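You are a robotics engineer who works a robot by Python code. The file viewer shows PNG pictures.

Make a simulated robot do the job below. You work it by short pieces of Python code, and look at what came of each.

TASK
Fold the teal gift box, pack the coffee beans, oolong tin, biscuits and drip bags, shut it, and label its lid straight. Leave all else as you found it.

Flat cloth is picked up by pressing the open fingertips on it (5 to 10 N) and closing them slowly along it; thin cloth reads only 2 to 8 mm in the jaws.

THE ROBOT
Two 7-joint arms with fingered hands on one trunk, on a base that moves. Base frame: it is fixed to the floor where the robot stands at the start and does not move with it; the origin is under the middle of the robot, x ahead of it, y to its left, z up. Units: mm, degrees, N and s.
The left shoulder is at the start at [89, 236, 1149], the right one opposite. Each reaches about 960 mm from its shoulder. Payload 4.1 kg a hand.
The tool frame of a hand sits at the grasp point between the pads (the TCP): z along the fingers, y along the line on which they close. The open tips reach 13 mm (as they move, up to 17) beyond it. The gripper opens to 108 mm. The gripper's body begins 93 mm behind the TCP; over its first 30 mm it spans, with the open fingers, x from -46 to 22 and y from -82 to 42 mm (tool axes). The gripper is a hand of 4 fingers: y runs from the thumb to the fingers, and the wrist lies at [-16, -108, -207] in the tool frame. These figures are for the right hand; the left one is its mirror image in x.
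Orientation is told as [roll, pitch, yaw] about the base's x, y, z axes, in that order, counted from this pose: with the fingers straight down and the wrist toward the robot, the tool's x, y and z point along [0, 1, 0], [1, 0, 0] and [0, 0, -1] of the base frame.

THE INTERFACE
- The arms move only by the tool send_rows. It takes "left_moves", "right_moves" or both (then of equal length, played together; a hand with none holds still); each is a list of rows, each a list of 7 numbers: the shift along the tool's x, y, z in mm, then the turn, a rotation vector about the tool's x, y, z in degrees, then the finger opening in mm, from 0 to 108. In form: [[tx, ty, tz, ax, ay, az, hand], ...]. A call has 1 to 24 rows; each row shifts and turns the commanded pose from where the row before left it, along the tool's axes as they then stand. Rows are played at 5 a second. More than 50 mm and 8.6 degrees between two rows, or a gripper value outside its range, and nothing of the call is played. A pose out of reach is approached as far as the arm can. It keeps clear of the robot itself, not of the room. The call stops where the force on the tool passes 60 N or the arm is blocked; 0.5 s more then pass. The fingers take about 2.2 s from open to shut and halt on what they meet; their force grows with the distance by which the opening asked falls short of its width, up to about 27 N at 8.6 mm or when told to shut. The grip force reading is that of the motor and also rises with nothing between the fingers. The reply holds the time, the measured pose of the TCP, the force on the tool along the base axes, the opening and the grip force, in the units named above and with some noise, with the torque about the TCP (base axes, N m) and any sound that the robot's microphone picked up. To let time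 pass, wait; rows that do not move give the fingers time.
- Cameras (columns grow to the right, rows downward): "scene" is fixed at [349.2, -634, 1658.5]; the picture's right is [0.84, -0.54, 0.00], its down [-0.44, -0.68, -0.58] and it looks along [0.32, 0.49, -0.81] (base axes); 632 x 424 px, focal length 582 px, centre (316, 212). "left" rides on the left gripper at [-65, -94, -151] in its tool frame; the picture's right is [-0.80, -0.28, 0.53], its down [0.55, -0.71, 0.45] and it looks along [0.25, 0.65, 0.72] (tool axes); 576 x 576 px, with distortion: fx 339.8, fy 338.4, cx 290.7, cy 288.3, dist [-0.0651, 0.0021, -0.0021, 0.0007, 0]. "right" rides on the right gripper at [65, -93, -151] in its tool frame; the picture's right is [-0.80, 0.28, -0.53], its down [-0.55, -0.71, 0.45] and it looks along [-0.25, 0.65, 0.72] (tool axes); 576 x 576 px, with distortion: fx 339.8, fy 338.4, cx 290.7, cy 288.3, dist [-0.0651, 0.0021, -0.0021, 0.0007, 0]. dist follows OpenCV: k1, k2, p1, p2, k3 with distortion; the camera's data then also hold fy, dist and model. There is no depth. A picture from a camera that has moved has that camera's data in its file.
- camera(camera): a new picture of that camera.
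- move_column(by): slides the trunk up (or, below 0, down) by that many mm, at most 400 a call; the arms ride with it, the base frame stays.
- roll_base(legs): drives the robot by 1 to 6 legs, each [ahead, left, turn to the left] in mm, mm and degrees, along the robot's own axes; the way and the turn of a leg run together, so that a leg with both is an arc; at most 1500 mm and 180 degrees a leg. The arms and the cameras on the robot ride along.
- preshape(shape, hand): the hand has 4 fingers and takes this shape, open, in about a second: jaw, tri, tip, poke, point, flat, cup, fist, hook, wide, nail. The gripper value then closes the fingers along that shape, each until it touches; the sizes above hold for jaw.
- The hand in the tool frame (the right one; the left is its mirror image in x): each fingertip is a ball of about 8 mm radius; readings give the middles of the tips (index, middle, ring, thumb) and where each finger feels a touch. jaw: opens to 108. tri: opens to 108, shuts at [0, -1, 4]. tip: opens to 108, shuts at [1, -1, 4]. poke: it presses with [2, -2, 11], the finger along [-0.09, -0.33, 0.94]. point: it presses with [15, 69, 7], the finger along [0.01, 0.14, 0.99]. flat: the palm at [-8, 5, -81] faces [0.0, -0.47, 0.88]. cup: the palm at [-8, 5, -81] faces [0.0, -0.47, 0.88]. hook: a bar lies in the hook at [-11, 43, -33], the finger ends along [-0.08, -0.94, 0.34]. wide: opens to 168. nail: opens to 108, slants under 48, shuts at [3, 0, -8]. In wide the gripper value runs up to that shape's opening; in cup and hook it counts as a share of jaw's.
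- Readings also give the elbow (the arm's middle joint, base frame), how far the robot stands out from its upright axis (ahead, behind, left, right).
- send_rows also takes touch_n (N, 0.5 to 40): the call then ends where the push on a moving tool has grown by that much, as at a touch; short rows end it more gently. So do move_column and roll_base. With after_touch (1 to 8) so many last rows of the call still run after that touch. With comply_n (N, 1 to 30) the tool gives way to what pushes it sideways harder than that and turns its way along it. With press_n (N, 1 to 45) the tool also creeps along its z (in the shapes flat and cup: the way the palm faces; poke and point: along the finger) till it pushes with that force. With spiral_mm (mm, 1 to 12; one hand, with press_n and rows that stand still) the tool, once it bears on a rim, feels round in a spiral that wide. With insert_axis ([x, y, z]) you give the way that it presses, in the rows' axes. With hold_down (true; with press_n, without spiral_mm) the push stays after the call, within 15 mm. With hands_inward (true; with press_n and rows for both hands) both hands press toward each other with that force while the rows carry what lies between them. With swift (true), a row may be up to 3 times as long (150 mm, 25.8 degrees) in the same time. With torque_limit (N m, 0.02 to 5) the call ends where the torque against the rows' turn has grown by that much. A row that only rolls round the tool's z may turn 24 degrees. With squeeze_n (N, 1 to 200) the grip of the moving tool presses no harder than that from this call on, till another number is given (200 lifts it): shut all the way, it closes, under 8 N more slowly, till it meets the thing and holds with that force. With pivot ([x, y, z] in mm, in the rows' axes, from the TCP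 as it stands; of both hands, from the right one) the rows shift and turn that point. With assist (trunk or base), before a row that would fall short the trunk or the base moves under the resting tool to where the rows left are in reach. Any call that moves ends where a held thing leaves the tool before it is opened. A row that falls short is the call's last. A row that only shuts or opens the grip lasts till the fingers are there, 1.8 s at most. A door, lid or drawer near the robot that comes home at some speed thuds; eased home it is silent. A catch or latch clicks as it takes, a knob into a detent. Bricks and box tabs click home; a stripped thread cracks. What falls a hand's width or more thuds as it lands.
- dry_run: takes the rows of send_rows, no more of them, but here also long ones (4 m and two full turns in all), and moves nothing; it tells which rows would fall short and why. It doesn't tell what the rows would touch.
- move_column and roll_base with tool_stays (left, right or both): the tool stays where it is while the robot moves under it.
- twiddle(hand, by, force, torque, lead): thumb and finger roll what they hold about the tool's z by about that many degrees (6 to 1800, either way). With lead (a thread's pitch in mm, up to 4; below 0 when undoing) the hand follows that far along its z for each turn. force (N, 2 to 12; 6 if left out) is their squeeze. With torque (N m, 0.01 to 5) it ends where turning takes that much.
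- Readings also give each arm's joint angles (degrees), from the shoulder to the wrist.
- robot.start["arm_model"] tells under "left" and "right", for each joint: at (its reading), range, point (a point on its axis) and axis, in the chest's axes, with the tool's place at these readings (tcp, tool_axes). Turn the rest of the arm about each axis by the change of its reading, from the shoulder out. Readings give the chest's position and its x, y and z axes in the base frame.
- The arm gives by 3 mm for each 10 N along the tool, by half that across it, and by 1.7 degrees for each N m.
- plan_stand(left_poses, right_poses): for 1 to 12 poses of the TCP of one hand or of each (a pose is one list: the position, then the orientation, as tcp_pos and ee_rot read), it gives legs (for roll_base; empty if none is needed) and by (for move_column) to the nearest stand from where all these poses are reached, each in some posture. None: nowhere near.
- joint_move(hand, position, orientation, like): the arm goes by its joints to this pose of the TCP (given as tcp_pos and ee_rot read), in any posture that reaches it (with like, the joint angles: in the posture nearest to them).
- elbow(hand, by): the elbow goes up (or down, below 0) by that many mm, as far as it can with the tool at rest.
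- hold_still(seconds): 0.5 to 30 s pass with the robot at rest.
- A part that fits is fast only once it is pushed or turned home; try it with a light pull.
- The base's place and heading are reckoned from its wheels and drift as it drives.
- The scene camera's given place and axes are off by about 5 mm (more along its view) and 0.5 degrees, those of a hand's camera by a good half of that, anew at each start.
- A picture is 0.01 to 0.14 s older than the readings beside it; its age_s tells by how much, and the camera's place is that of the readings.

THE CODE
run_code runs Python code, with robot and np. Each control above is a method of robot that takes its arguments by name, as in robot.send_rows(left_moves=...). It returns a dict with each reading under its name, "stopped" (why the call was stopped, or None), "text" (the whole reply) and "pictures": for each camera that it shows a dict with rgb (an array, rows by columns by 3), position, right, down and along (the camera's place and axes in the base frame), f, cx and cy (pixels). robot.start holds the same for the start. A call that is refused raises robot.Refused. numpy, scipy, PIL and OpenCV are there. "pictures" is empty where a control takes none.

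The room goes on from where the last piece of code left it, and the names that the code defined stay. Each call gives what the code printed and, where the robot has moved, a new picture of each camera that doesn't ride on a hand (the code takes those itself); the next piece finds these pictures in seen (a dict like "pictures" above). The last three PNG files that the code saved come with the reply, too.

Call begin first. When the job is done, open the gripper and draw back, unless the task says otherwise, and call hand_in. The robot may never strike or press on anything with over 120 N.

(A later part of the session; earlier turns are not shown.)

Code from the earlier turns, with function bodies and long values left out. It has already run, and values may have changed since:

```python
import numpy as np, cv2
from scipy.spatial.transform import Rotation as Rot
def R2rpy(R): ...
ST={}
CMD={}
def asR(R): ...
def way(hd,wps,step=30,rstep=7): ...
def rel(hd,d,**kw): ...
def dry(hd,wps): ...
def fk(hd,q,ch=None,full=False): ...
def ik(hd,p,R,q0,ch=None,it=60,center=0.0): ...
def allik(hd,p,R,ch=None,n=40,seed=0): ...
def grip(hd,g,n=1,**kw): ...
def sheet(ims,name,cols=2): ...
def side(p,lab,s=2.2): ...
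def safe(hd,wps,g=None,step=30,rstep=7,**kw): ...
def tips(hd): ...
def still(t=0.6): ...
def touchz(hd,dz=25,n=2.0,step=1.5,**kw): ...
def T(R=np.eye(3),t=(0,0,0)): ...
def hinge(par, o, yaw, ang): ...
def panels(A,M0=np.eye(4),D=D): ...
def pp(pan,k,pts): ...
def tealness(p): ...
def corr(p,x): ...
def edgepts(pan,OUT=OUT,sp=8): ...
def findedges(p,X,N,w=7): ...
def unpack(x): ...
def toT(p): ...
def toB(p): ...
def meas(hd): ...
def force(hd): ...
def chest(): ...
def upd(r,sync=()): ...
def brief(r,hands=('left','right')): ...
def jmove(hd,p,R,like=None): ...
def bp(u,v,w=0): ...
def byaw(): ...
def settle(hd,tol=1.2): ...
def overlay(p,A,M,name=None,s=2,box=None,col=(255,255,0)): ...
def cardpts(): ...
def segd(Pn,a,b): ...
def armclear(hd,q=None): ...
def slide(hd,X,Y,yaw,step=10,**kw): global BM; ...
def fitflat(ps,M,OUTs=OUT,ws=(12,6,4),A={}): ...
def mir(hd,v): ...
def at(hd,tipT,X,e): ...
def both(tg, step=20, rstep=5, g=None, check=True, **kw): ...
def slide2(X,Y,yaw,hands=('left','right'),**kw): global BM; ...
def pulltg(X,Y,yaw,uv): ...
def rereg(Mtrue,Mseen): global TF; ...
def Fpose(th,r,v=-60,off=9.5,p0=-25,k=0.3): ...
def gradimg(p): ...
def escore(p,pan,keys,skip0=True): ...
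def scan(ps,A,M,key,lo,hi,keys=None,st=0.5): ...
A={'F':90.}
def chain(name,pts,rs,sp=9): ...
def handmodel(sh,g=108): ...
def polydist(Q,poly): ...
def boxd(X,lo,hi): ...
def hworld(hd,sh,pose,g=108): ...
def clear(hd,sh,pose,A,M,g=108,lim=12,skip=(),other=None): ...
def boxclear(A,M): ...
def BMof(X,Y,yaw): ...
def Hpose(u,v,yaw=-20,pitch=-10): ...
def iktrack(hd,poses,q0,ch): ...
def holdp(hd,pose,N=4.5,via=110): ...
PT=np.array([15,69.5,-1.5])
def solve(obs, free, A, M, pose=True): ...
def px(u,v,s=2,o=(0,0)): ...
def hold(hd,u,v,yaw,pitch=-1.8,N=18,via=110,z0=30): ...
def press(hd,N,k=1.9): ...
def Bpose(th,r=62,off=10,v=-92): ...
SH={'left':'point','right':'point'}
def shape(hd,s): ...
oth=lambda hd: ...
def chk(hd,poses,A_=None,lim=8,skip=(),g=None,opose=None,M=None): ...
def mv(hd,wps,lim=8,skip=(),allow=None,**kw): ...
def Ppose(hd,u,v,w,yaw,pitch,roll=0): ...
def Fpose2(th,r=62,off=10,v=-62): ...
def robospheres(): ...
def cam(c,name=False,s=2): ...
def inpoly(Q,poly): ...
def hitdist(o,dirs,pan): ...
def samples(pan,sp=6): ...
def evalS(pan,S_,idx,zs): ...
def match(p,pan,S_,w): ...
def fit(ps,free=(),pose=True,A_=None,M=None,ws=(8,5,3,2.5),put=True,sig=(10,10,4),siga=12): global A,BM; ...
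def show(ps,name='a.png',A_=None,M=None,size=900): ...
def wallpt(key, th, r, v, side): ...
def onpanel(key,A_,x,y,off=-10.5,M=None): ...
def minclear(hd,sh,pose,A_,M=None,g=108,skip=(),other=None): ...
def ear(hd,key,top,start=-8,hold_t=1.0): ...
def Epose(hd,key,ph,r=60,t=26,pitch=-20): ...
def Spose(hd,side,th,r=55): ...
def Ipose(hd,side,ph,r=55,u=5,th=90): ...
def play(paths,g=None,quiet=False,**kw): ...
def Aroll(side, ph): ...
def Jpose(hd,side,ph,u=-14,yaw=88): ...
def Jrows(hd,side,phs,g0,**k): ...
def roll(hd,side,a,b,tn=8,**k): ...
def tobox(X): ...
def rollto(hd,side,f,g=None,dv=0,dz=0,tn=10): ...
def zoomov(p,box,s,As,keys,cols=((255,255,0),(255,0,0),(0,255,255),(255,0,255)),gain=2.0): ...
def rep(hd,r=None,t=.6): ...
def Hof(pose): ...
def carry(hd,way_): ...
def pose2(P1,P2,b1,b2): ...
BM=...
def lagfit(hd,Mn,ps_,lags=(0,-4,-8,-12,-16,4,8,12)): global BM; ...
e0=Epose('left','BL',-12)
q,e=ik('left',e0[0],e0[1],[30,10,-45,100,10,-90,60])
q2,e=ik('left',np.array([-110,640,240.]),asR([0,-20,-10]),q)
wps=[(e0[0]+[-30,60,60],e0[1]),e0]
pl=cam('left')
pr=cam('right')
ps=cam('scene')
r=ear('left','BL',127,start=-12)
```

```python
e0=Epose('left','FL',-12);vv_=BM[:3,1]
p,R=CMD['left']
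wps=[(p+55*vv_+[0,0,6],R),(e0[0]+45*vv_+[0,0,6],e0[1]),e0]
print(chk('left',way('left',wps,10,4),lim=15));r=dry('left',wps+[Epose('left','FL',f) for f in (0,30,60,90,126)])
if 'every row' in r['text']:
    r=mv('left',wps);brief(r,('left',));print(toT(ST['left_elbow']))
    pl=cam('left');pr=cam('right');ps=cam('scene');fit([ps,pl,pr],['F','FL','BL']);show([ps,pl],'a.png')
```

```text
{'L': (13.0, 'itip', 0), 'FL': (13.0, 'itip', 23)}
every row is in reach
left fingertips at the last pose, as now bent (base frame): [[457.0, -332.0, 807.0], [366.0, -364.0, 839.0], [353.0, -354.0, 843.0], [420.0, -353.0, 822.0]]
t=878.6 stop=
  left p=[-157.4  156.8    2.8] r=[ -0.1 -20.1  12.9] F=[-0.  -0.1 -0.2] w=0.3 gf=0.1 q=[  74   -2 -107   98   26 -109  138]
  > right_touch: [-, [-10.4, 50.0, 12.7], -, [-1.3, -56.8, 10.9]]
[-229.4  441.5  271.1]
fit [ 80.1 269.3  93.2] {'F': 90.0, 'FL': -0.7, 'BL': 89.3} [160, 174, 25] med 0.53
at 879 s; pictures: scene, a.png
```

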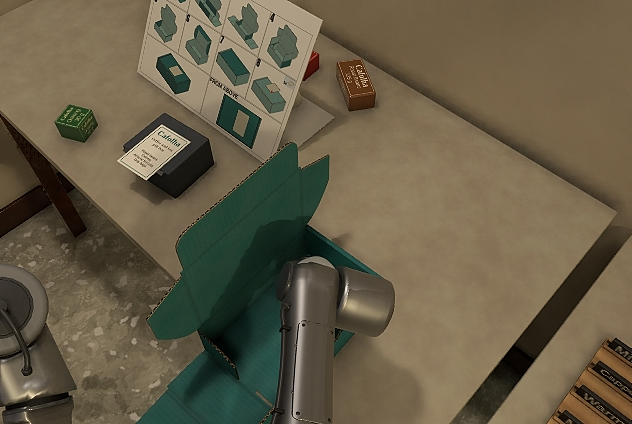

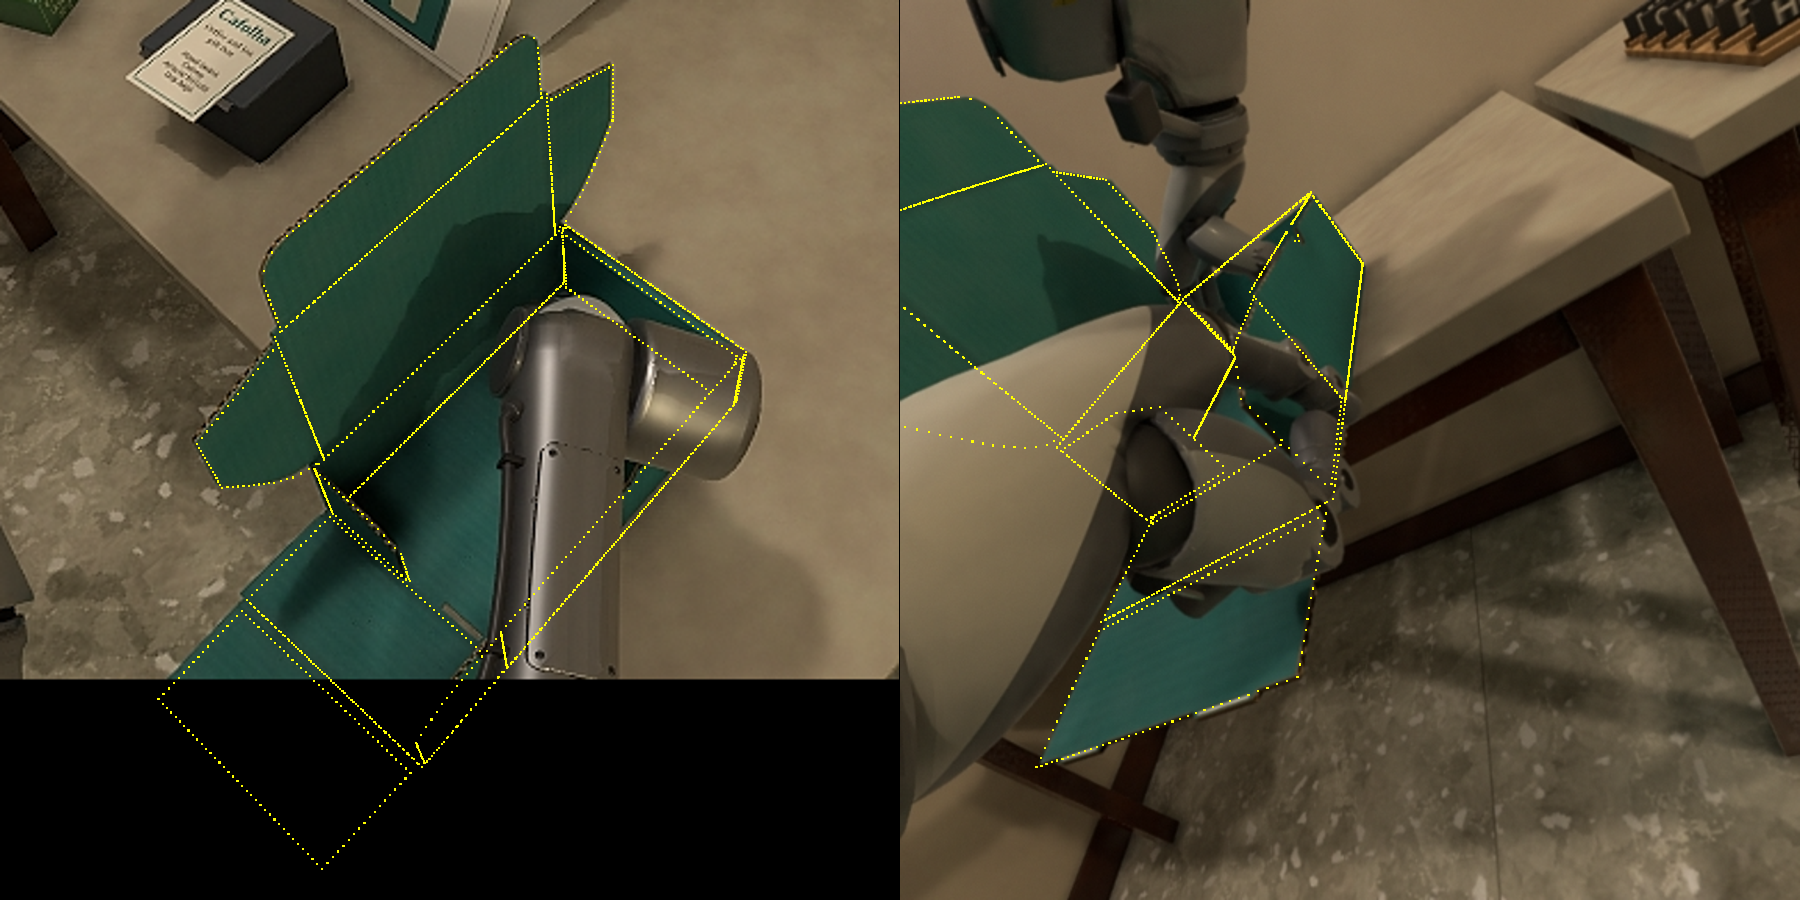

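```python
r=ear('left','FL',127,start=-12);brief(r)
s0=Spose('left','L',-10);print(s0[0],R2rpy(s0[1]))
for th in(-10,15,45,88):
    p,R=Spose('left','L',th);print(th,p.round(),R2rpy(R).round(),[(round(m),q.round().astype(int).tolist(),e.round().astype(int).tolist()) for m,q,e in allik('left',p,R,n=12)[:2]])
```

```text
every row is in reach
left fingertips at the last pose, as now bent (base frame): [[458.0, -333.0, 807.0], [367.0, -366.0, 839.0], [354.0, -356.0, 844.0], [421.0, -354.0, 822.0]]
40 [-0.5 -0.7 -0.5] [[-9.6, 74.0, 6.0], None, None, None]
80 [-0.7 -0.5  0.1] [[-11.1, 75.7, 5.3], None, None, None]
127 [-0.6  0.7  0.2] [[-19.7, 73.8, 6.1], None, None, None]
fit [ 80.1 269.3  93.2] {'FL': 126.9, 'F': 90.0} [159, 168, 27] med 0.51
fit [ 80.8 268.9  93.3] {'FL': 87.6, 'F': 90.3} [171, 218, 27] med 0.6
t=888.0 stop=
  left p=[-139.   228.3    2.1] r=[ -0.1 -20.2  16. ] F=[-0.5  0.2  0.8] w=103.4 gf=0.0 q=[  74    8 -108  106   24 -111  140]
  right p=[111.3 270.5  15.1] r=[-0.3 -1.  72.9] F=[-0.7 -0.1 15.8] w=83.0 gf=0.2 q=[ 67  26 -62  58  94 -53 -41]
  > left_touch: [[-19.7, 73.9, 6.1], -, -, -]
  > right_touch: [-, [-11.2, 49.2, 12.9], -, [-2.3, -57.3, 11.3]]
[-95.2 290.6 -87.1] [ -0.  -82.  -36.7]
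-10 [-95. 291. -87.] [ -0. -82. -37.] [(31, [10, 8, -52, 63, 26, 57, -12], [-498, 590, 25]), (3, [38, 17, -102, 45, -97, -86, 169], [-340, 615, 102])]
15 [-105.  293.  -62.] [  0. -76. -34.] [(32, [2, 9, -45, 79, 22, 40, -15], [-550, 597, 18]), (15, [39, 24, -101, 63, -93, -79, 157], [-333, 661, 120])]
45 [-122.  300.  -22.] [  0. -52. -25.] [(48, [32, 33, -87, 96, -68, -59, 118], [-372, 727, 120]), (40, [2, 17, -44, 94, -92, -20, 107], [-550, 656, 28])]
88 [-118.  289.   27.] [ -0. -23.  -8.] [(31, [15, 8, -55, 111, -32, -76, 55], [-463, 583, 34]), (24, [80, 25, -120, 119, 3, -91, 134], [-191, 603, 344])]
at 893 s; pictures: scene, a.png
```

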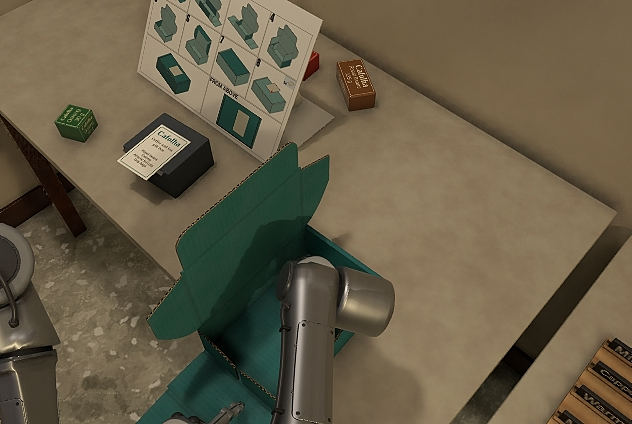

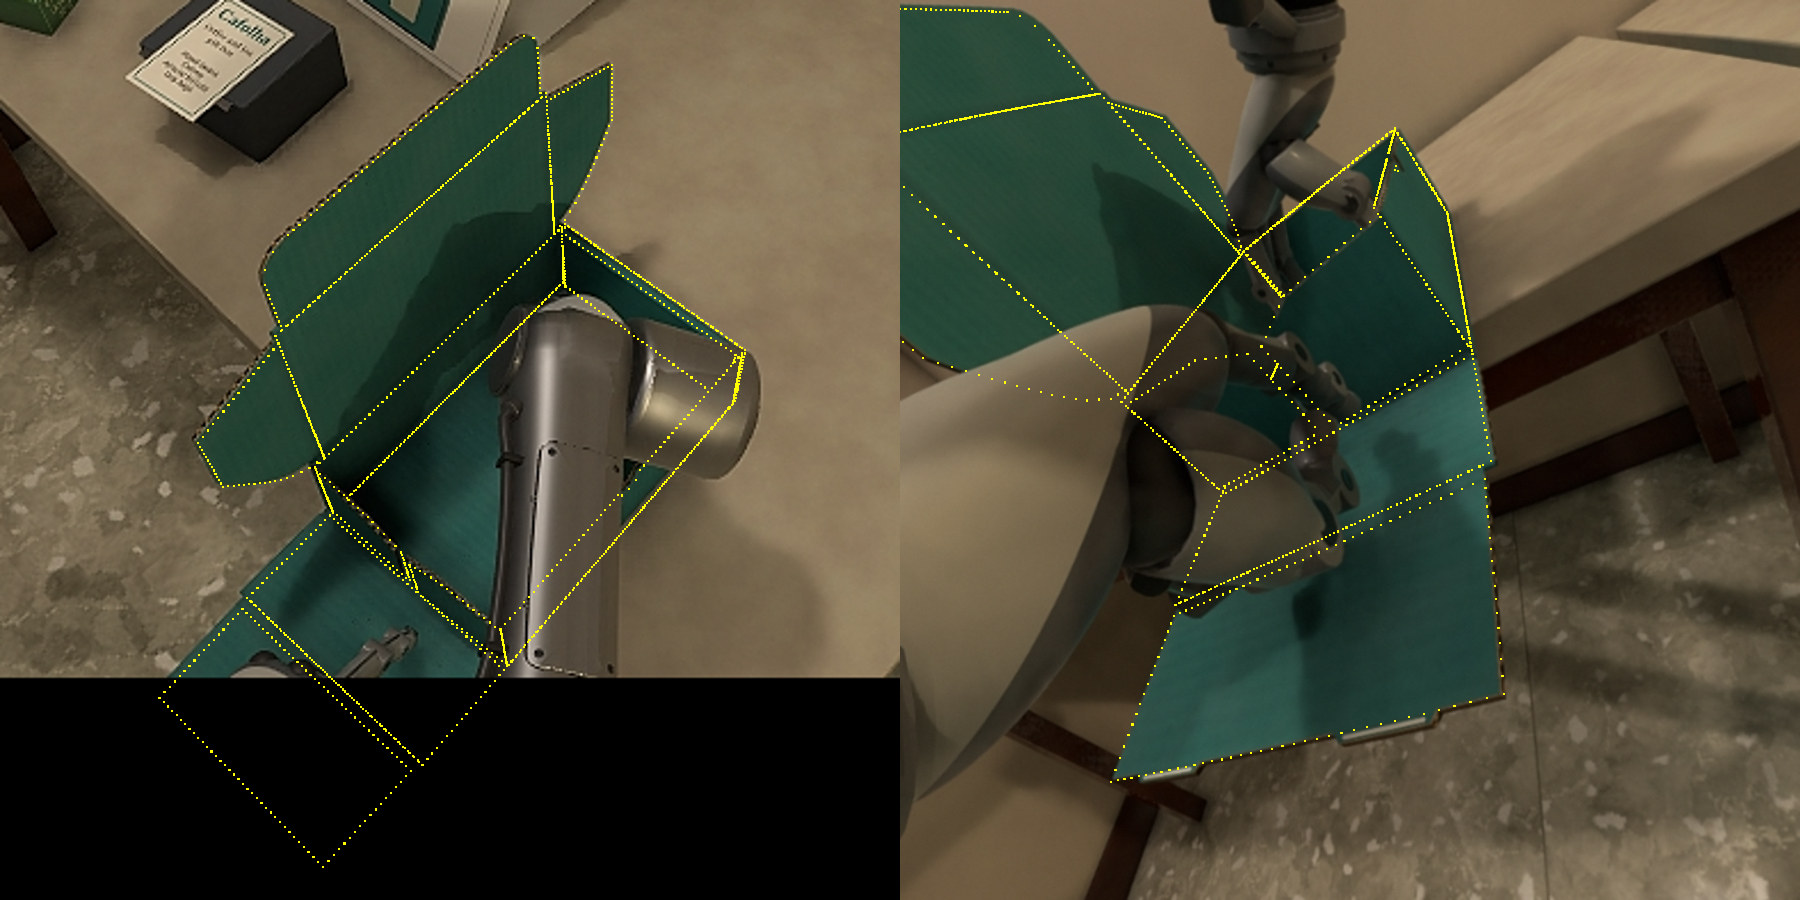

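```python
p,R=CMD['left']
wps=[(p+[-45,20,35],R),((-195,440,40),[0,-35,-20]),((-185,480,-80),[0,-70,-35]),((-125,400,-105),[0,-82,-37]),(s0[0]+[0,0,-8],s0[1]),s0]
print(chk('left',way('left',wps,10,4),lim=20))
r=dry('left',wps+[Spose('left','L',t) for t in(0,15,30,45,60,75,88)])
def track(hd,ps_,q0):
    q=np.array(q0,float);out=[]
    for p,R in ps_:
        q,e=ik(hd,np.array(p,float),asR(R),q);out.append((q.round().astype(int).tolist(),round(e,3)))
    return out
print(track('left',way('left',wps,30,7),ST['left_joint angles'])[::4])
```

```text
{'L': (16.0, 'itip', 63), 'Li': (20.0, 't2', 0)}
every row is in reach
left fingertips at the last pose, as now bent (base frame): [[408.0, -314.0, 835.0], [312.0, -297.0, 862.0], [305.0, -282.0, 867.0], [365.0, -314.0, 849.0]]
[([73, 8, -107, 109, 25, -113, 141], np.float64(0.0)), ([85, 15, -124, 128, 21, -112, 155], np.float64(0.0)), ([81, 34, -146, 133, -25, -104, 146], np.float64(0.001)), ([65, 40, -147, 107, -60, -101, 150], np.float64(0.0)), ([51, 31, -144, 71, -70, -109, 166], np.float64(0.0)), ([39, 23, -115, 47, -90, -96, 172], np.float64(0.0)), ([42, 15, -113, 44, -87, -91, 169], np.float64(0.001))]
at 893 s; pictures: scene
```

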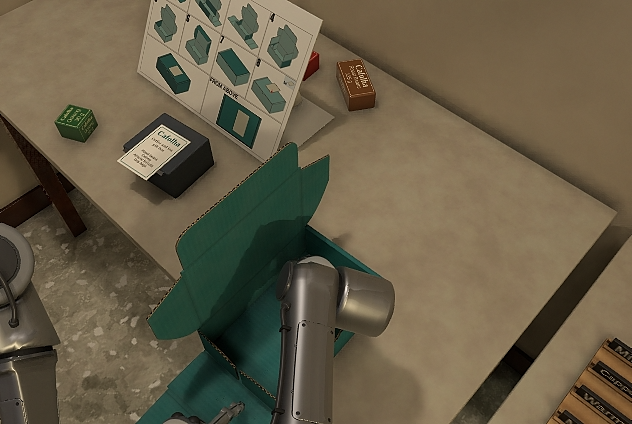

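```python
for w in wps:
    r=mv('left',[w],step=25,rstep=5)
    if r is None or r['bad']: break
    m=meas('left');e=np.linalg.norm(m[0]-CMD['left'][0]);print(m[0].round(),round(e,1),np.round(ST['left_joint angles']),toT(ST['left_elbow']).round())
    if e>8: break
settle('left')
pl=cam('left');pr=cam('right');ps=cam('scene');fit([ps,pl,pr],[]);show([ps,pl],'a.png')
```

```text
[-183.  247.   39.] 2.0 [  83.    8. -111.  119.   36. -116.  153.] [-195.  485.  333.]
[-193.  441.   43.] 3.4 [  78.   42. -147.  131.  -39.  -97.  141.] [-219.  722.  363.]
[-183.  480.  -81.] 1.9 [  42.   43. -121.   77.  -90.  -93.  161.] [-344.  781.  184.]
[-124.  400. -103.] 2.7 [  39.   26. -114.   49.  -91.  -97.  172.] [-343.  679.  119.]
[-94. 292. -94.] 2.0 [  41.   14. -112.   42.  -88.  -91.  169.] [-328.  599.  107.]
[-93. 292. -86.] 2.7 [  42.   16. -112.   46.  -88.  -90.  168.] [-326.  611.  114.]
fit [ 80.7 269.2  93.2] {} [174, 83, 25] med 0.56
at 904 s; pictures: scene, a.png
```

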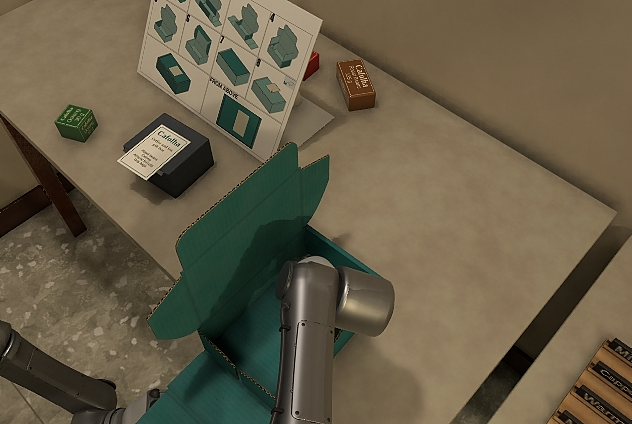

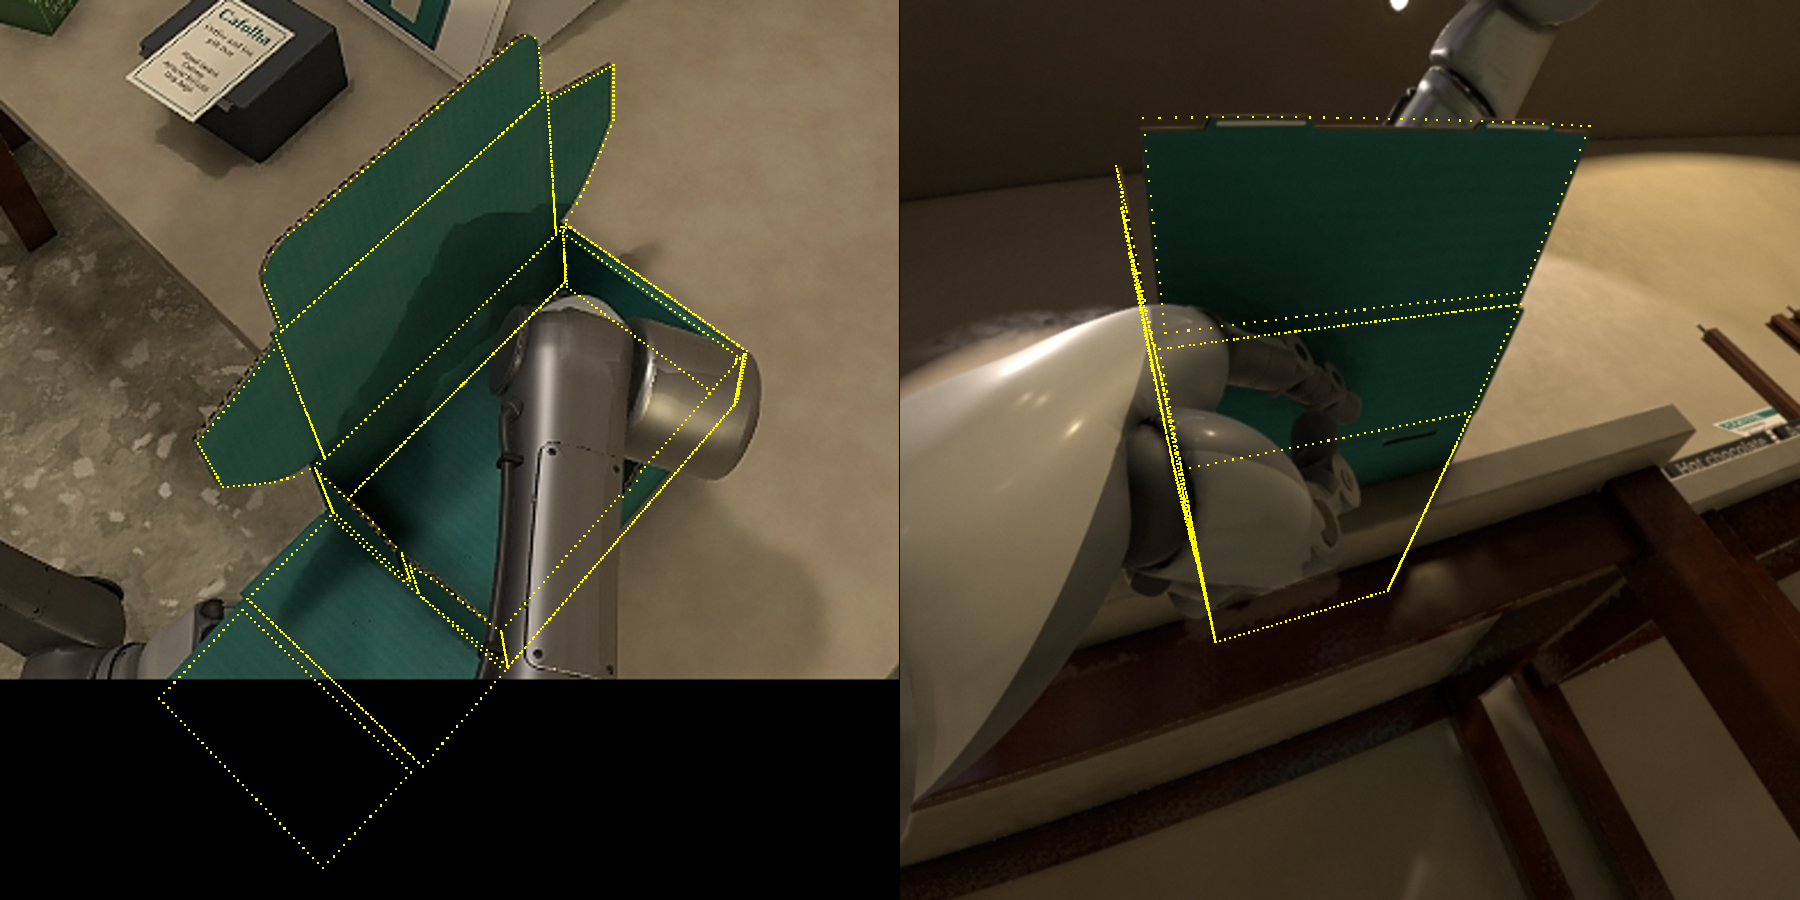

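```python
a=-10
for b in(15,40,65,88):
    r=play({'left':[Spose('left','L',t) for t in np.linspace(a,b,9)[1:]]},touch_n=8,quiet=True);a=b
    rep('left',r,.5);print(np.round(ST['left_joint angles']),force('right'))
    if r['bad']: break
pl=cam('left');pr=cam('right');ps=cam('scene');A.update(L=88);fit([ps,pl,pr],['L','Ls']);show([ps,pl],'a.png')
```

```text
F [ 0.  -0.1 -2.3] w 103.4 108.0 gf 0.0 [[-11.3, 74.6, -3.1], None, None, None] tcp [ 33.4 186.7 -60.6] []
[  44.   22. -111.   63.  -84.  -85.  156.] [-0.7 -0.2 16.1]
F [ 0.7  1.1 -2.2] w 0.0 108.0 gf 0.1 [[-11.3, 74.7, -3.8], None, None, None] tcp [ 42.2 199.3 -29.5] []
[  47.   32. -108.   92.  -65.  -75.  132.] [ 0.7 -0.4 16.4]
F [ 0.3  2.2 -1.5] w 0.0 108.0 gf 0.0 [[-12.1, 73.7, 6.7], None, None, None] tcp [ 40.  204.3   2.5] []
[  49.   32. -103.  110.  -37.  -81.  111.] [-0.4 -0.1 15.3]
F [ 0.7  1.8 -0.6] w 0.0 108.0 gf 0.0 [[-11.4, 75.0, 4.4], None, None, None] tcp [ 30.9 198.8  28.1] []
[ 52.  28. -93. 117. -12. -92. 101.] [ 0.3 -1.1 16.4]
fit [ 79.  268.8  93.1] {'L': 94.9, 'Ls': -15.8} [179, 93, 24] med 0.51
at 914 s; pictures: scene, a.png
```

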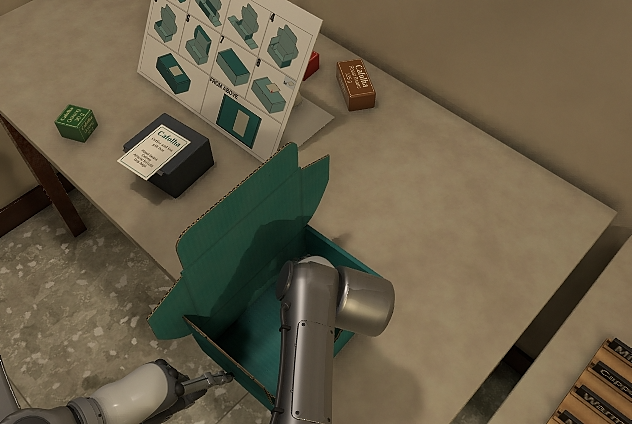

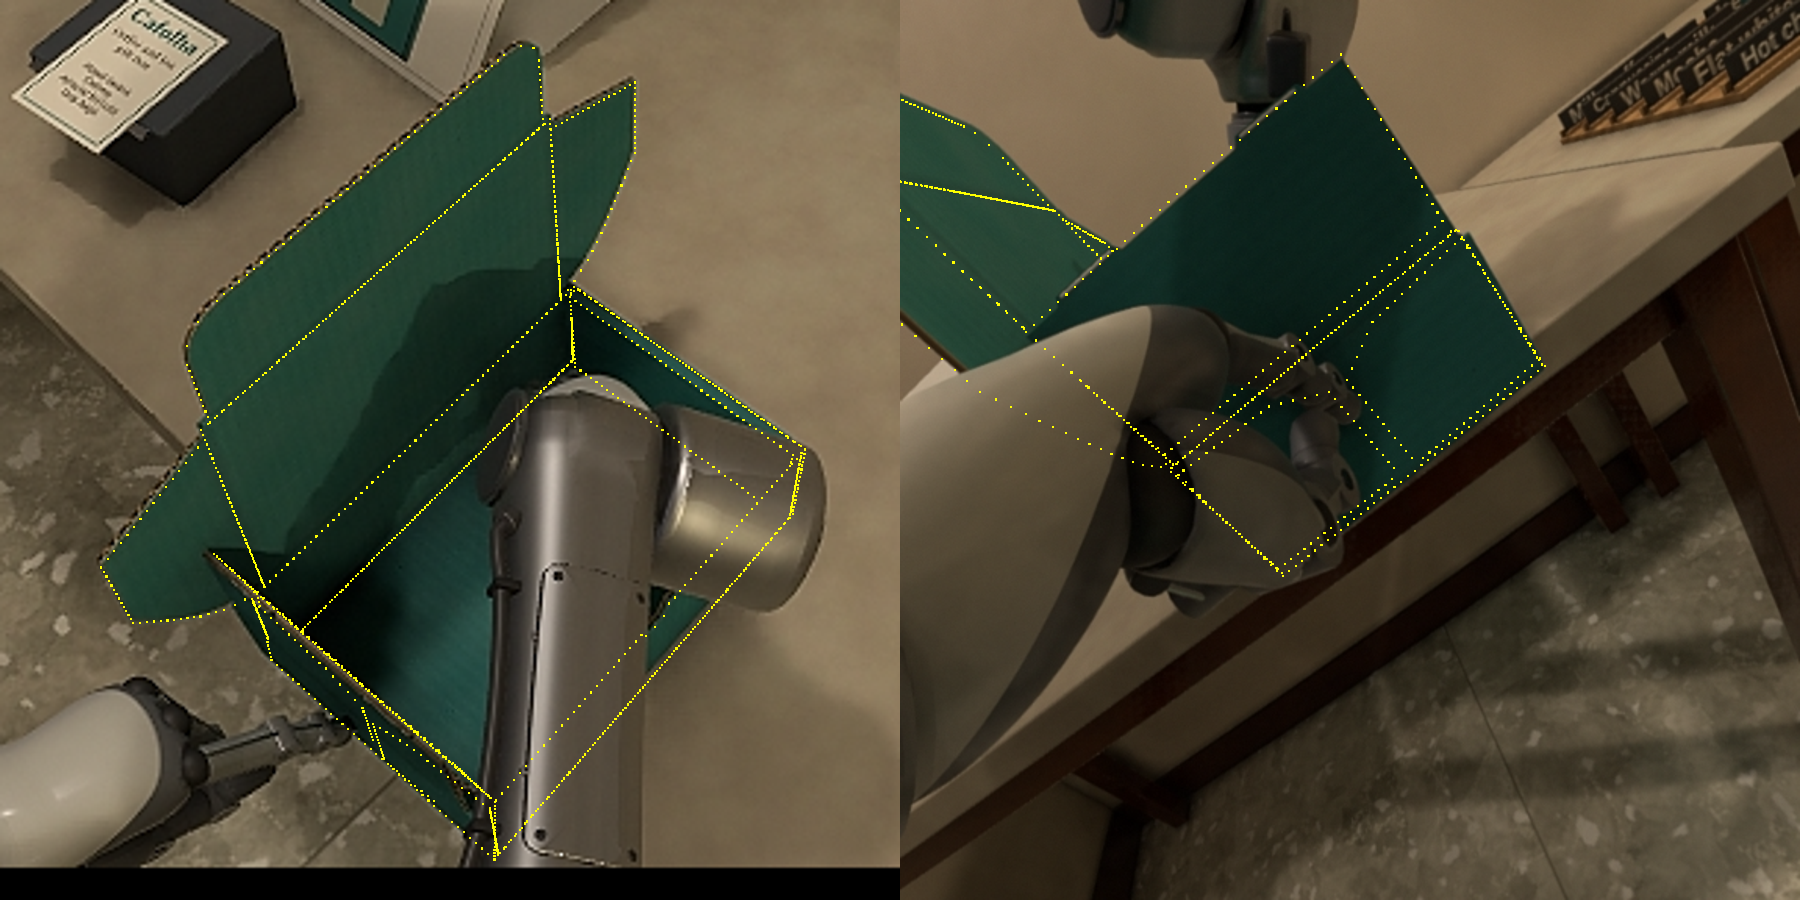

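```python
A.update(L=88,Ls=0,Li=0);fit([ps,pl,pr],[])
phs=np.linspace(0,90,10)
Ais=[{**A,'L':90,'Ls':f*.95,'Li':f*.05} for f in phs]
print(chk('left',[Ipose('left','L',f) for f in phs],Ais,lim=15))
print(chk('right',[CMD['right']]*10,Ais,lim=25,skip=('itip','mtip','rtip','ttip')))
r=dry('left',[Ipose('left','L',f,th=88) for f in(0,)]+[Ipose('left','L',f) for f in phs[1:]])
print([tobox(Ipose('left','L',f)[0])[0].round() for f in(0,45,90)],tobox(CMD['left'][0]))
```

```text
fit [ 78.7 269.   93. ] {} [183, 81, 25] med 0.48
{'Li': (1.0, 'itip', 7), 'WL': (7.0, 'palm0', 1), 'lid': (14.0, 'palm0', 9)}
{'base': (4.0, 'i2', 0), 'F': (23.0, 't2', 0), 'B': (17.0, 'm1', 0), 'table': (6.0, 'i2', 0), 'Li': (1.0, 'cam', 3)}
every row is in reach
left fingertips at the last pose, as now bent (base frame): [[473.0, -296.0, 872.0], [396.0, -293.0, 938.0], [389.0, -279.0, 944.0], [441.0, -302.0, 903.0]]
[array([ 31., 196., 112.]), array([ 21., 159., 115.]), array([ 18., 135.,  95.])] [[ 31.2 195.2  27.5]]
at 914 s; pictures: scene
```

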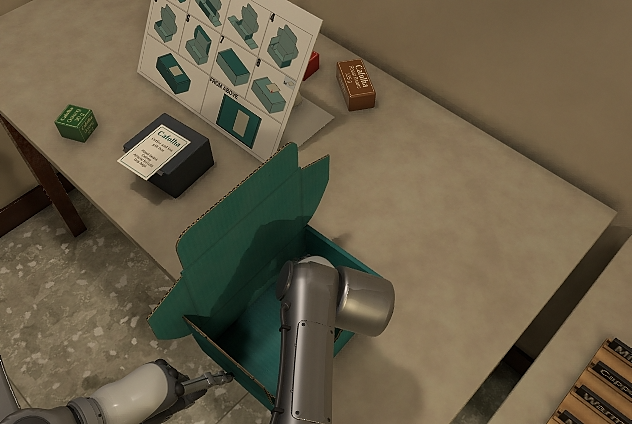

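```python
def pivoted(pose,piv,rv):
    p,R=pose;Q=Rot.from_rotvec(np.radians(rv)).as_matrix();piv=np.array(piv,float)
    return (p+R@piv-R@Q@piv,R@Q)
np_=pivoted(CMD['right'],[-8,0,4],[0,9,0])
print(chk('right',[np_]*10,Ais,lim=30,skip=('itip','mtip','rtip','ttip')))
r=play({'right':[pivoted(CMD['right'],[-8,0,4],[0,a,0]) for a in np.linspace(1,9,9)]},quiet=True);r=press('right',17,2.5)
```

```text
{'base': (7.0, 'i2', 0), 'F': (21.0, 't1', 0), 'B': (20.0, 'm1', 0), 'R': (27.0, 'palm0', 0), 'Rs': (20.0, 'palm0', 0), 'Ri': (19.0, 'palm0', 0), 'table': (9.0, 'i2', 0), 'Li': (23.0, 'cam', 4)}
t=918.9 stop=
  right p=[113.3 270.6  16.3] r=[ 8.5 -1.4 72.8] F=[-1.9 -0.2 17.7] w=82.8 gf=0.0 q=[ 71  17 -56  34 103 -65 -54]
  > left_mean force: [-1.27, -0.9, 0.0]
  > left_touch: [[-11.1, 73.9, 5.6], -, -, -]
  > right_mean force: [-2.01, -0.32, 17.12]
  > right_touch: [-, [-14.7, 50.5, 11.6], -, [-12.6, -54.6, 10.1]]
at 919 s; pictures: scene
```

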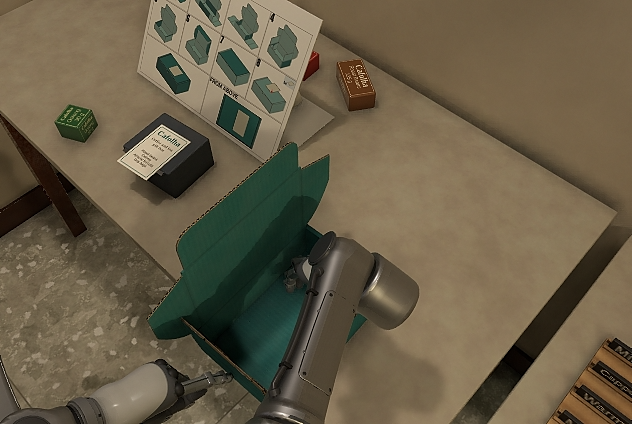

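```python
pl=cam('left');pr=cam('right');ps=cam('scene');fit([ps,pl,pr],[])
Ais=[{**A,'L':90,'Ls':f*.95,'Li':f*.05} for f in phs]
print(chk('left',[Ipose('left','L',f,u=-6) for f in phs],Ais,lim=15))
r=play({'left':way('left',[Ipose('left','L',0,u=-6,th=84)],8,3)},touch_n=6,quiet=True);rep('left',r,.5)
a=0
if not r['bad']:
  for b in(30,60,92):
    r=play({'left':[Ipose('left','L',t,u=-6) for t in np.linspace(a,b,8)[(0 if a==0 else 1):]]},touch_n=8,quiet=True);a=b
    rep('left',r,.5);print(np.round(ST['left_joint angles']),force('right'))
    if r['bad']: break
pl=cam('left');pr=cam('right');ps=cam('scene');A.update(L=90,Ls=85,Li=5);fit([ps,pl,pr],['Ls','Li']);show([ps,pr],'a.png')
```

```text
fit [ 79.9 270.   93.3] {} [181, 62, 45] med 0.5
{'Li': (1.0, 'itip', 7)}
F [ 0.   0.1 -0.1] w 0.0 108.0 gf 0.1 [[-11.0, 74.9, 5.4], None, None, None] tcp [ 19.4 210.3 110.2] []
F [-0.3  1.9  0. ] w 103.5 108.0 gf 0.1 [[-11.3, 73.9, 5.6], None, None, None] tcp [ 11.6 172.1 119.2] []
[  59.   24.  -78.  120.    9. -104.   96.] [-0.1 -0.3 17.7]
F [0.2 1.9 1.2] w 0.0 108.0 gf 0.1 [[-11.8, 76.8, 5.5], None, None, None] tcp [  5.  148.3 108.9] []
[  60.   21.  -73.  113.   18. -105.   96.] [-1.2 -0.  17.3]
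F [ 0.  -0.8  1.6] w 103.7 108.0 gf 0.1 [[-12.6, 71.4, 6.4], None, None, None] tcp [  5.5 135.2  95.9] []
[  61.   21.  -67.  107.   31. -101.   91.] [-2.1 -0.  16.5]
fit [ 82.4 270.3  93.3] {'Ls': 84.5, 'Li': 2.9} [126, 129, 63] med 0.29
at 931 s; pictures: scene, a.png
```

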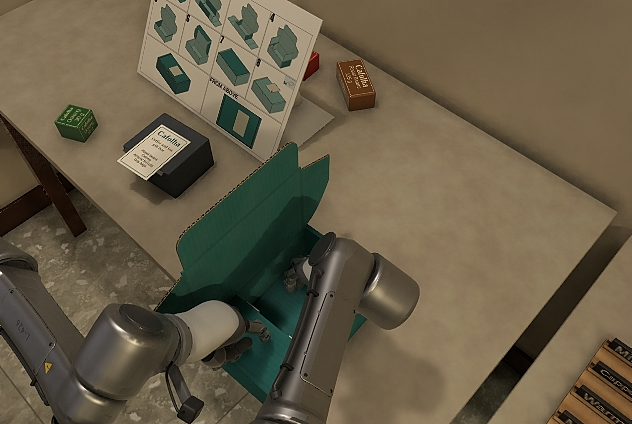

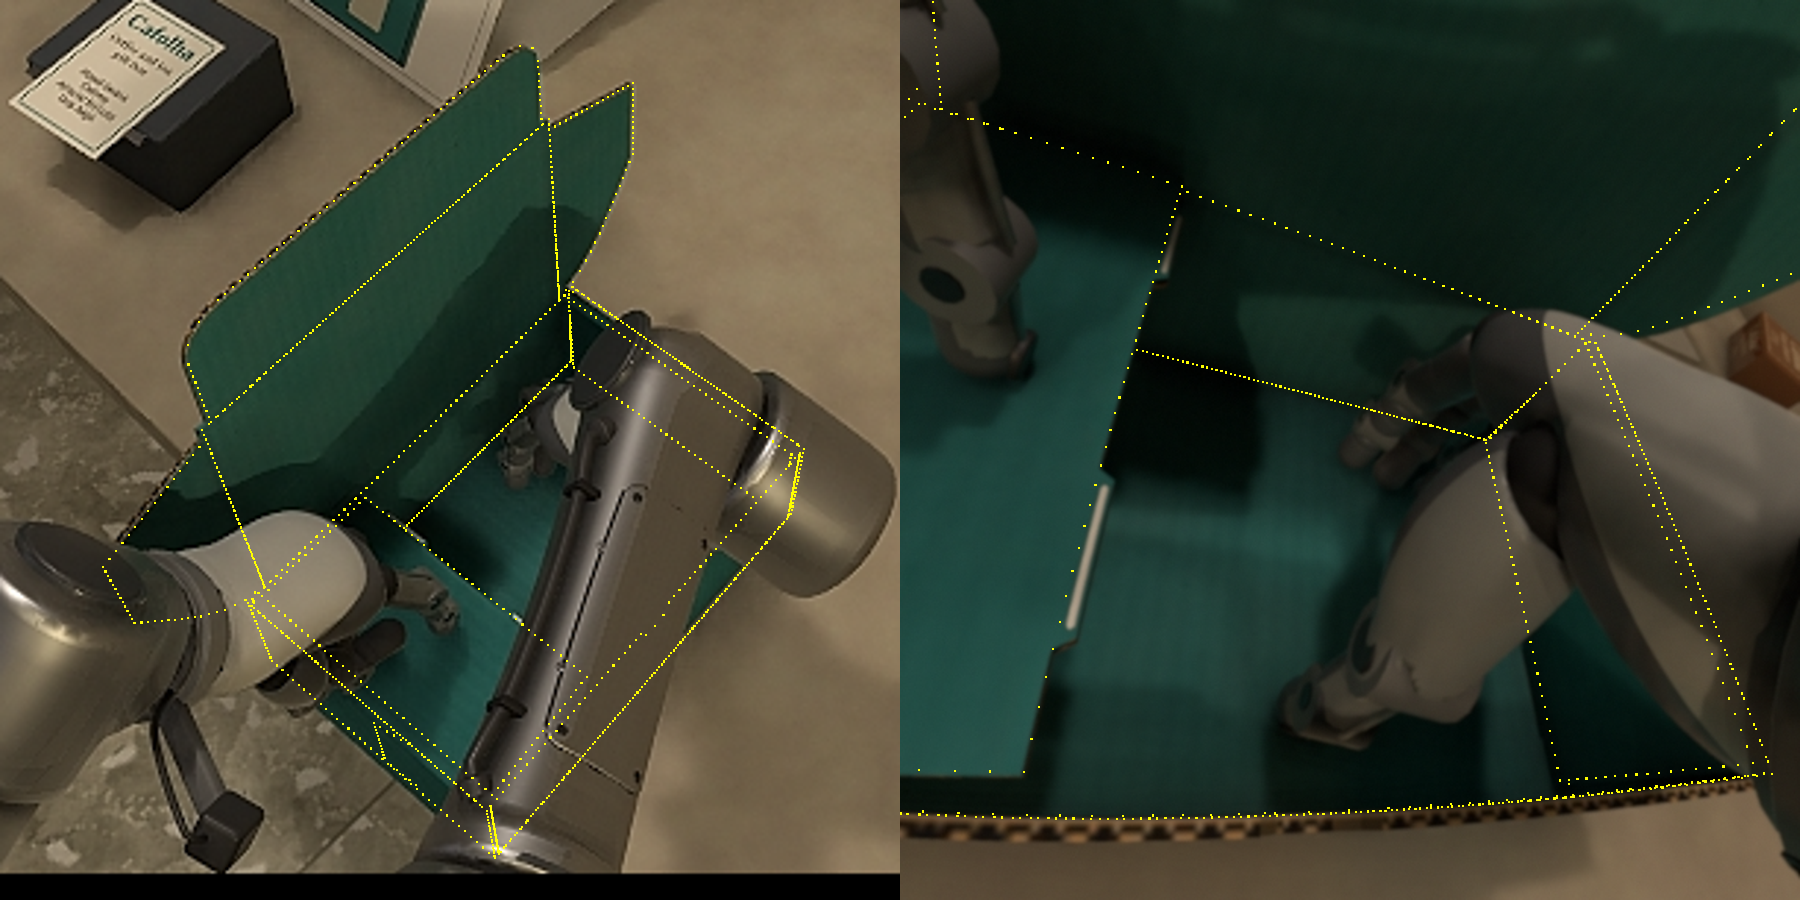

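```python
def Kpose(hd,side,ph,r=55,u=-6):
    s=1 if side=='R' else -1
    X=onpanel(side+'i',Aroll(side,ph),r,s*u)
    return at(hd,PT,X,[0,np.interp(ph,[0,60,90,125],[-22,-8,3,20]),byaw()+s*88])
print(tobox(Kpose('left','L',90)[0]),tobox(CMD['left'][0]))
phs=np.arange(84,20,-6)
print(chk('left',[Kpose('left','L',f) for f in phs],[Aroll('L',f) for f in phs],lim=15))
r=play({'left':[Kpose('left','L',f) for f in phs]},quiet=True);rep('left',r)
pl=cam('left');pr=cam('right');ps=cam('scene');A.update(L=68,Ls=57,Li=2);fit([ps,pl,pr],['L','Ls']);show([ps,pl],'a.png')
_SH=dict(SH);SH['left']='jaw'
phs=list(np.arange(30,181,6));ps_,gs=Jrows('left','L',phs,62)
print(chk('left',ps_,[Aroll('L',max(f,37)) for f in phs],g=gs,lim=15));SH.update(_SH)
print([(f,tobox(p[0])[0].round().tolist(),g) for f,p,g in list(zip(phs,ps_,gs))[::3]])
```

```text
[[  6.6 133.5  91.1]] [[  6.3 137.5  94.1]]
{'Li': (-3.0, 'itip', 0)}
F [-0.2 -0.2 -0.1] w 0.0 108.0 gf 0.0 None tcp [  5.7 222.4 104.5] []
fit [ 80.9 270.1  93.4] {'L': 66.0, 'Ls': 49.8} [162, 130, 44] med 0.48
{'Li': (0.0, 'itip', 4), 'L': (-0.0, 'ttip', 14), 'Ls': (8.0, 'ttip', 10), 'FL': (-0.0, 'ttip', 14), 'BL': (6.0, 'rtip', 25)}
[(np.int64(30), [-15.0, 179.0, 118.0], 62.0), (np.int64(48), [-15.0, 140.0, 118.0], 62.0), (np.int64(66), [-15.0, 113.0, 108.0], 62.0), (np.int64(84), [-15.0, 105.0, 91.0], 62.0), (np.int64(102), [-15.0, 103.0, 72.0], 62.0), (np.int64(120), [-15.0, 103.0, 58.0], 54.3), (np.int64(138), [-15.0, 106.0, 48.0], 42.7), (np.int64(156), [-15.0, 112.0, 39.0], 30.5), (np.int64(174), [-15.0, 119.0, 33.0], 16.2)]
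at 935 s; pictures: scene, a.png
```

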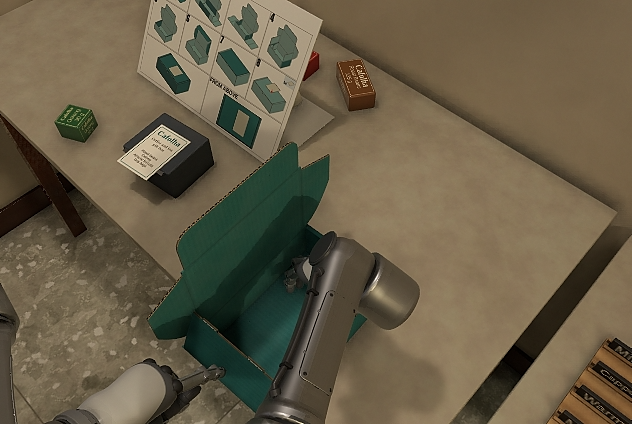

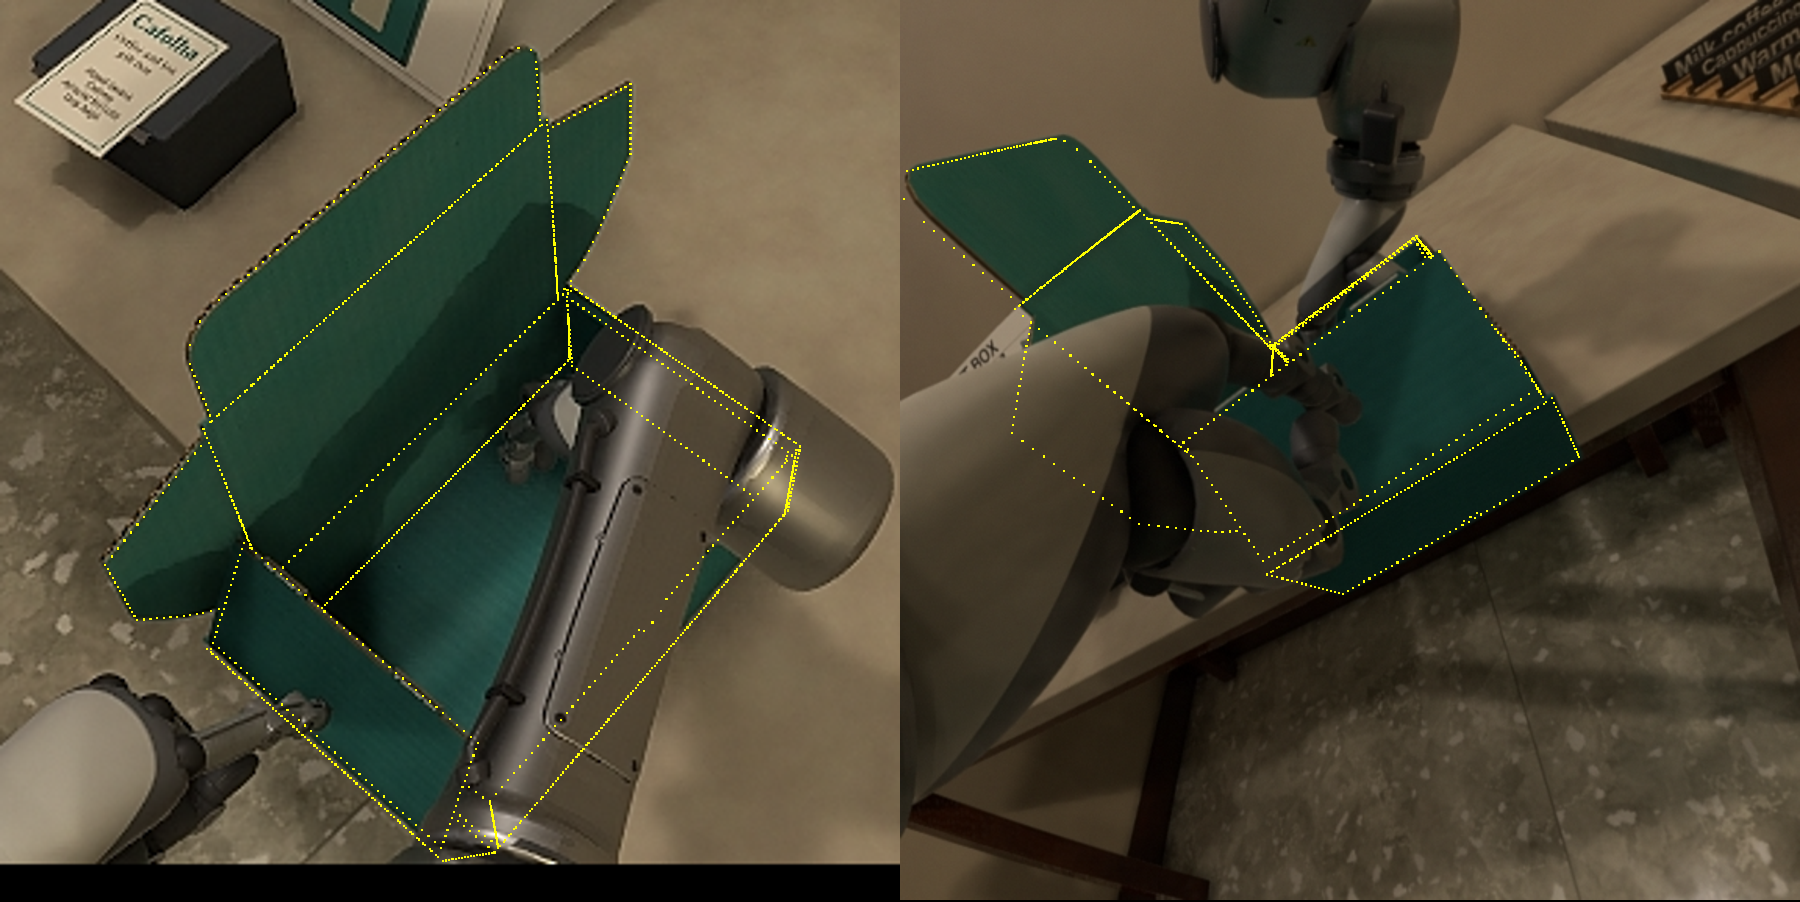

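```python
r=rel('left',45*BM[:3,1]+[0,0,35],quiet=True)
r=shape('left','jaw');r=grip('left',62,2)
def armpts(hd):
    pos,Q,pts,ax=fk(hd,ST[hd+'_joint angles'],None,True)
    ch=[pts[1],pts[3],pts[4],pts[5],pts[6]];return np.vstack([np.linspace(ch[i],ch[i+1],12) for i in range(4)])
RA=armpts('right');print(tobox(RA[[11,23,35,47]]).round())
phs=list(np.arange(18,181,6));ps_,gs=Jrows('left','L',phs,62)
for f,p,g in list(zip(phs,ps_,gs))[::3]:
    n,X,rr=hworld('left','jaw',p,g);d=np.linalg.norm(X[:,None]-RA,axis=2).min(1)-rr;print(f,n[d.argmin()],d.min().round(),end='; ')
print(chk('left',way('left',[ps_[0]],10,4),lim=15,g=62))
r=dry('left',ps_[::2])
```

```text
left jaw [[-8.6, 60.6, 3.8], [10.6, 51.8, 5.2], [27.6, 55.5, 2.8], [6.6, -57.9, 2.8]] 98.2
left grip 62 -> 62.6 0.0 [[-9.0, 38.9, 5.4], [9.6, 39.5, 3.1], [28.3, 38.9, -0.4], [4.4, -39.3, 3.5]]
[[-175.  295.  305.]
 [-160.  188.  281.]
 [-123.  -34.  219.]
 [ -88.  -40.  176.]]
18 cam 95.0; 36 cam 85.0; 54 cam 70.0; 72 cam 70.0; 90 cam 79.0; 108 cam 91.0; 126 cam 93.0; 144 cam 94.0; 162 cam 93.0; 180 cam 98.0; {}
every row is in reach
left fingertips at the last pose, as now bent (base frame): [[471.0, -325.0, 808.0], [465.0, -307.0, 809.0], [459.0, -290.0, 813.0], [393.0, -337.0, 810.0]]
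at 939 s; pictures: scene
```

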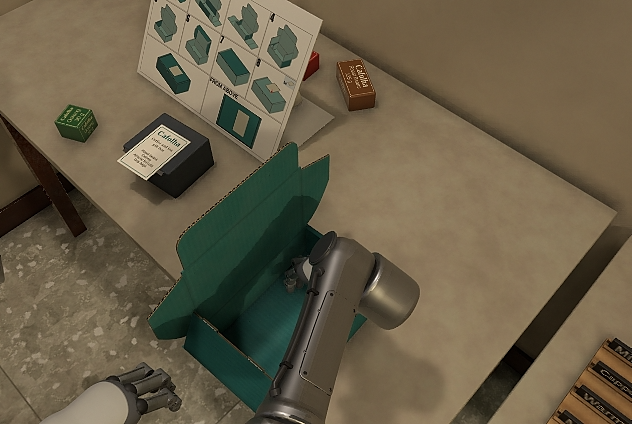

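```python
A.update(L=66,Ls=50,Li=2)
ps_,gs=Jrows('left','L',phs,62,u=-8)
print(chk('left',ps_,[Aroll('L',max(f,30)) for f in phs],g=gs,lim=20))
r=mv('left',[ps_[0]],step=15);settle('left')
for a,b in((18,54),(54,90),(90,120),(120,144)):
    r=roll('left','L',a,b,tn=9,u=-8);print(force('right'))
    if r['bad']: break
pl=cam('left');pr=cam('right');ps=cam('scene');show([pl,pr],'a.png',A_=Aroll('L',b))
```

```text
{'Li': (0.0, 'itip', 6), 'L': (-0.0, 'ttip', 16), 'Ls': (8.0, 'ttip', 12), 'FL': (-1.0, 'ttip', 18), 'BL': (6.0, 'rtip', 27), 'base': (18.0, 'mtip', 27)}
54 F [-0.4  0.3  0.5] w 62.4 62.0 gf 0.1 [[-13.6, 41.2, 13.1], None, None, None] [  90.   24. -104.  112.   34.  -88.  127.] []
[ 0.2  0.8 16.1]
90 F [-0.1 -0.3  2.1] w 62.1 62.0 gf 0.1 [None, [9.1, 37.3, 13.1], None, None] [  88.   23. -105.  106.   34.  -83.  125.] []
[ 0.2 -0.6 17.4]
t=950.9 stop=stopped in row 5 (left hand): the force on the tool changed by as much
  left p=[-18.5 254.3  63.5] r=[  0.3 -11.3   5.4] F=[-0.1  0.5  1. ] w=55.4 gf=0.2 q=[  86   22 -106  104   32  -82  124]
  > left_touch: [-, [12.6, 35.5, 13.5], -, -]
  > right_touch: [-, [-12.1, 50.0, 13.2], -, [-11.7, -53.6, 10.0]]
120 F [-0.4 -0.2  1.6] w 56.0 54.3 gf 0.0 [None, [12.4, 34.5, 12.8], None, [3.9, -28.9, 5.3]] [  86.   22. -106.  104.   32.  -81.  124.] []
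[-0.6  1.   5.8]
at 951 s; pictures: scene, a.png
```

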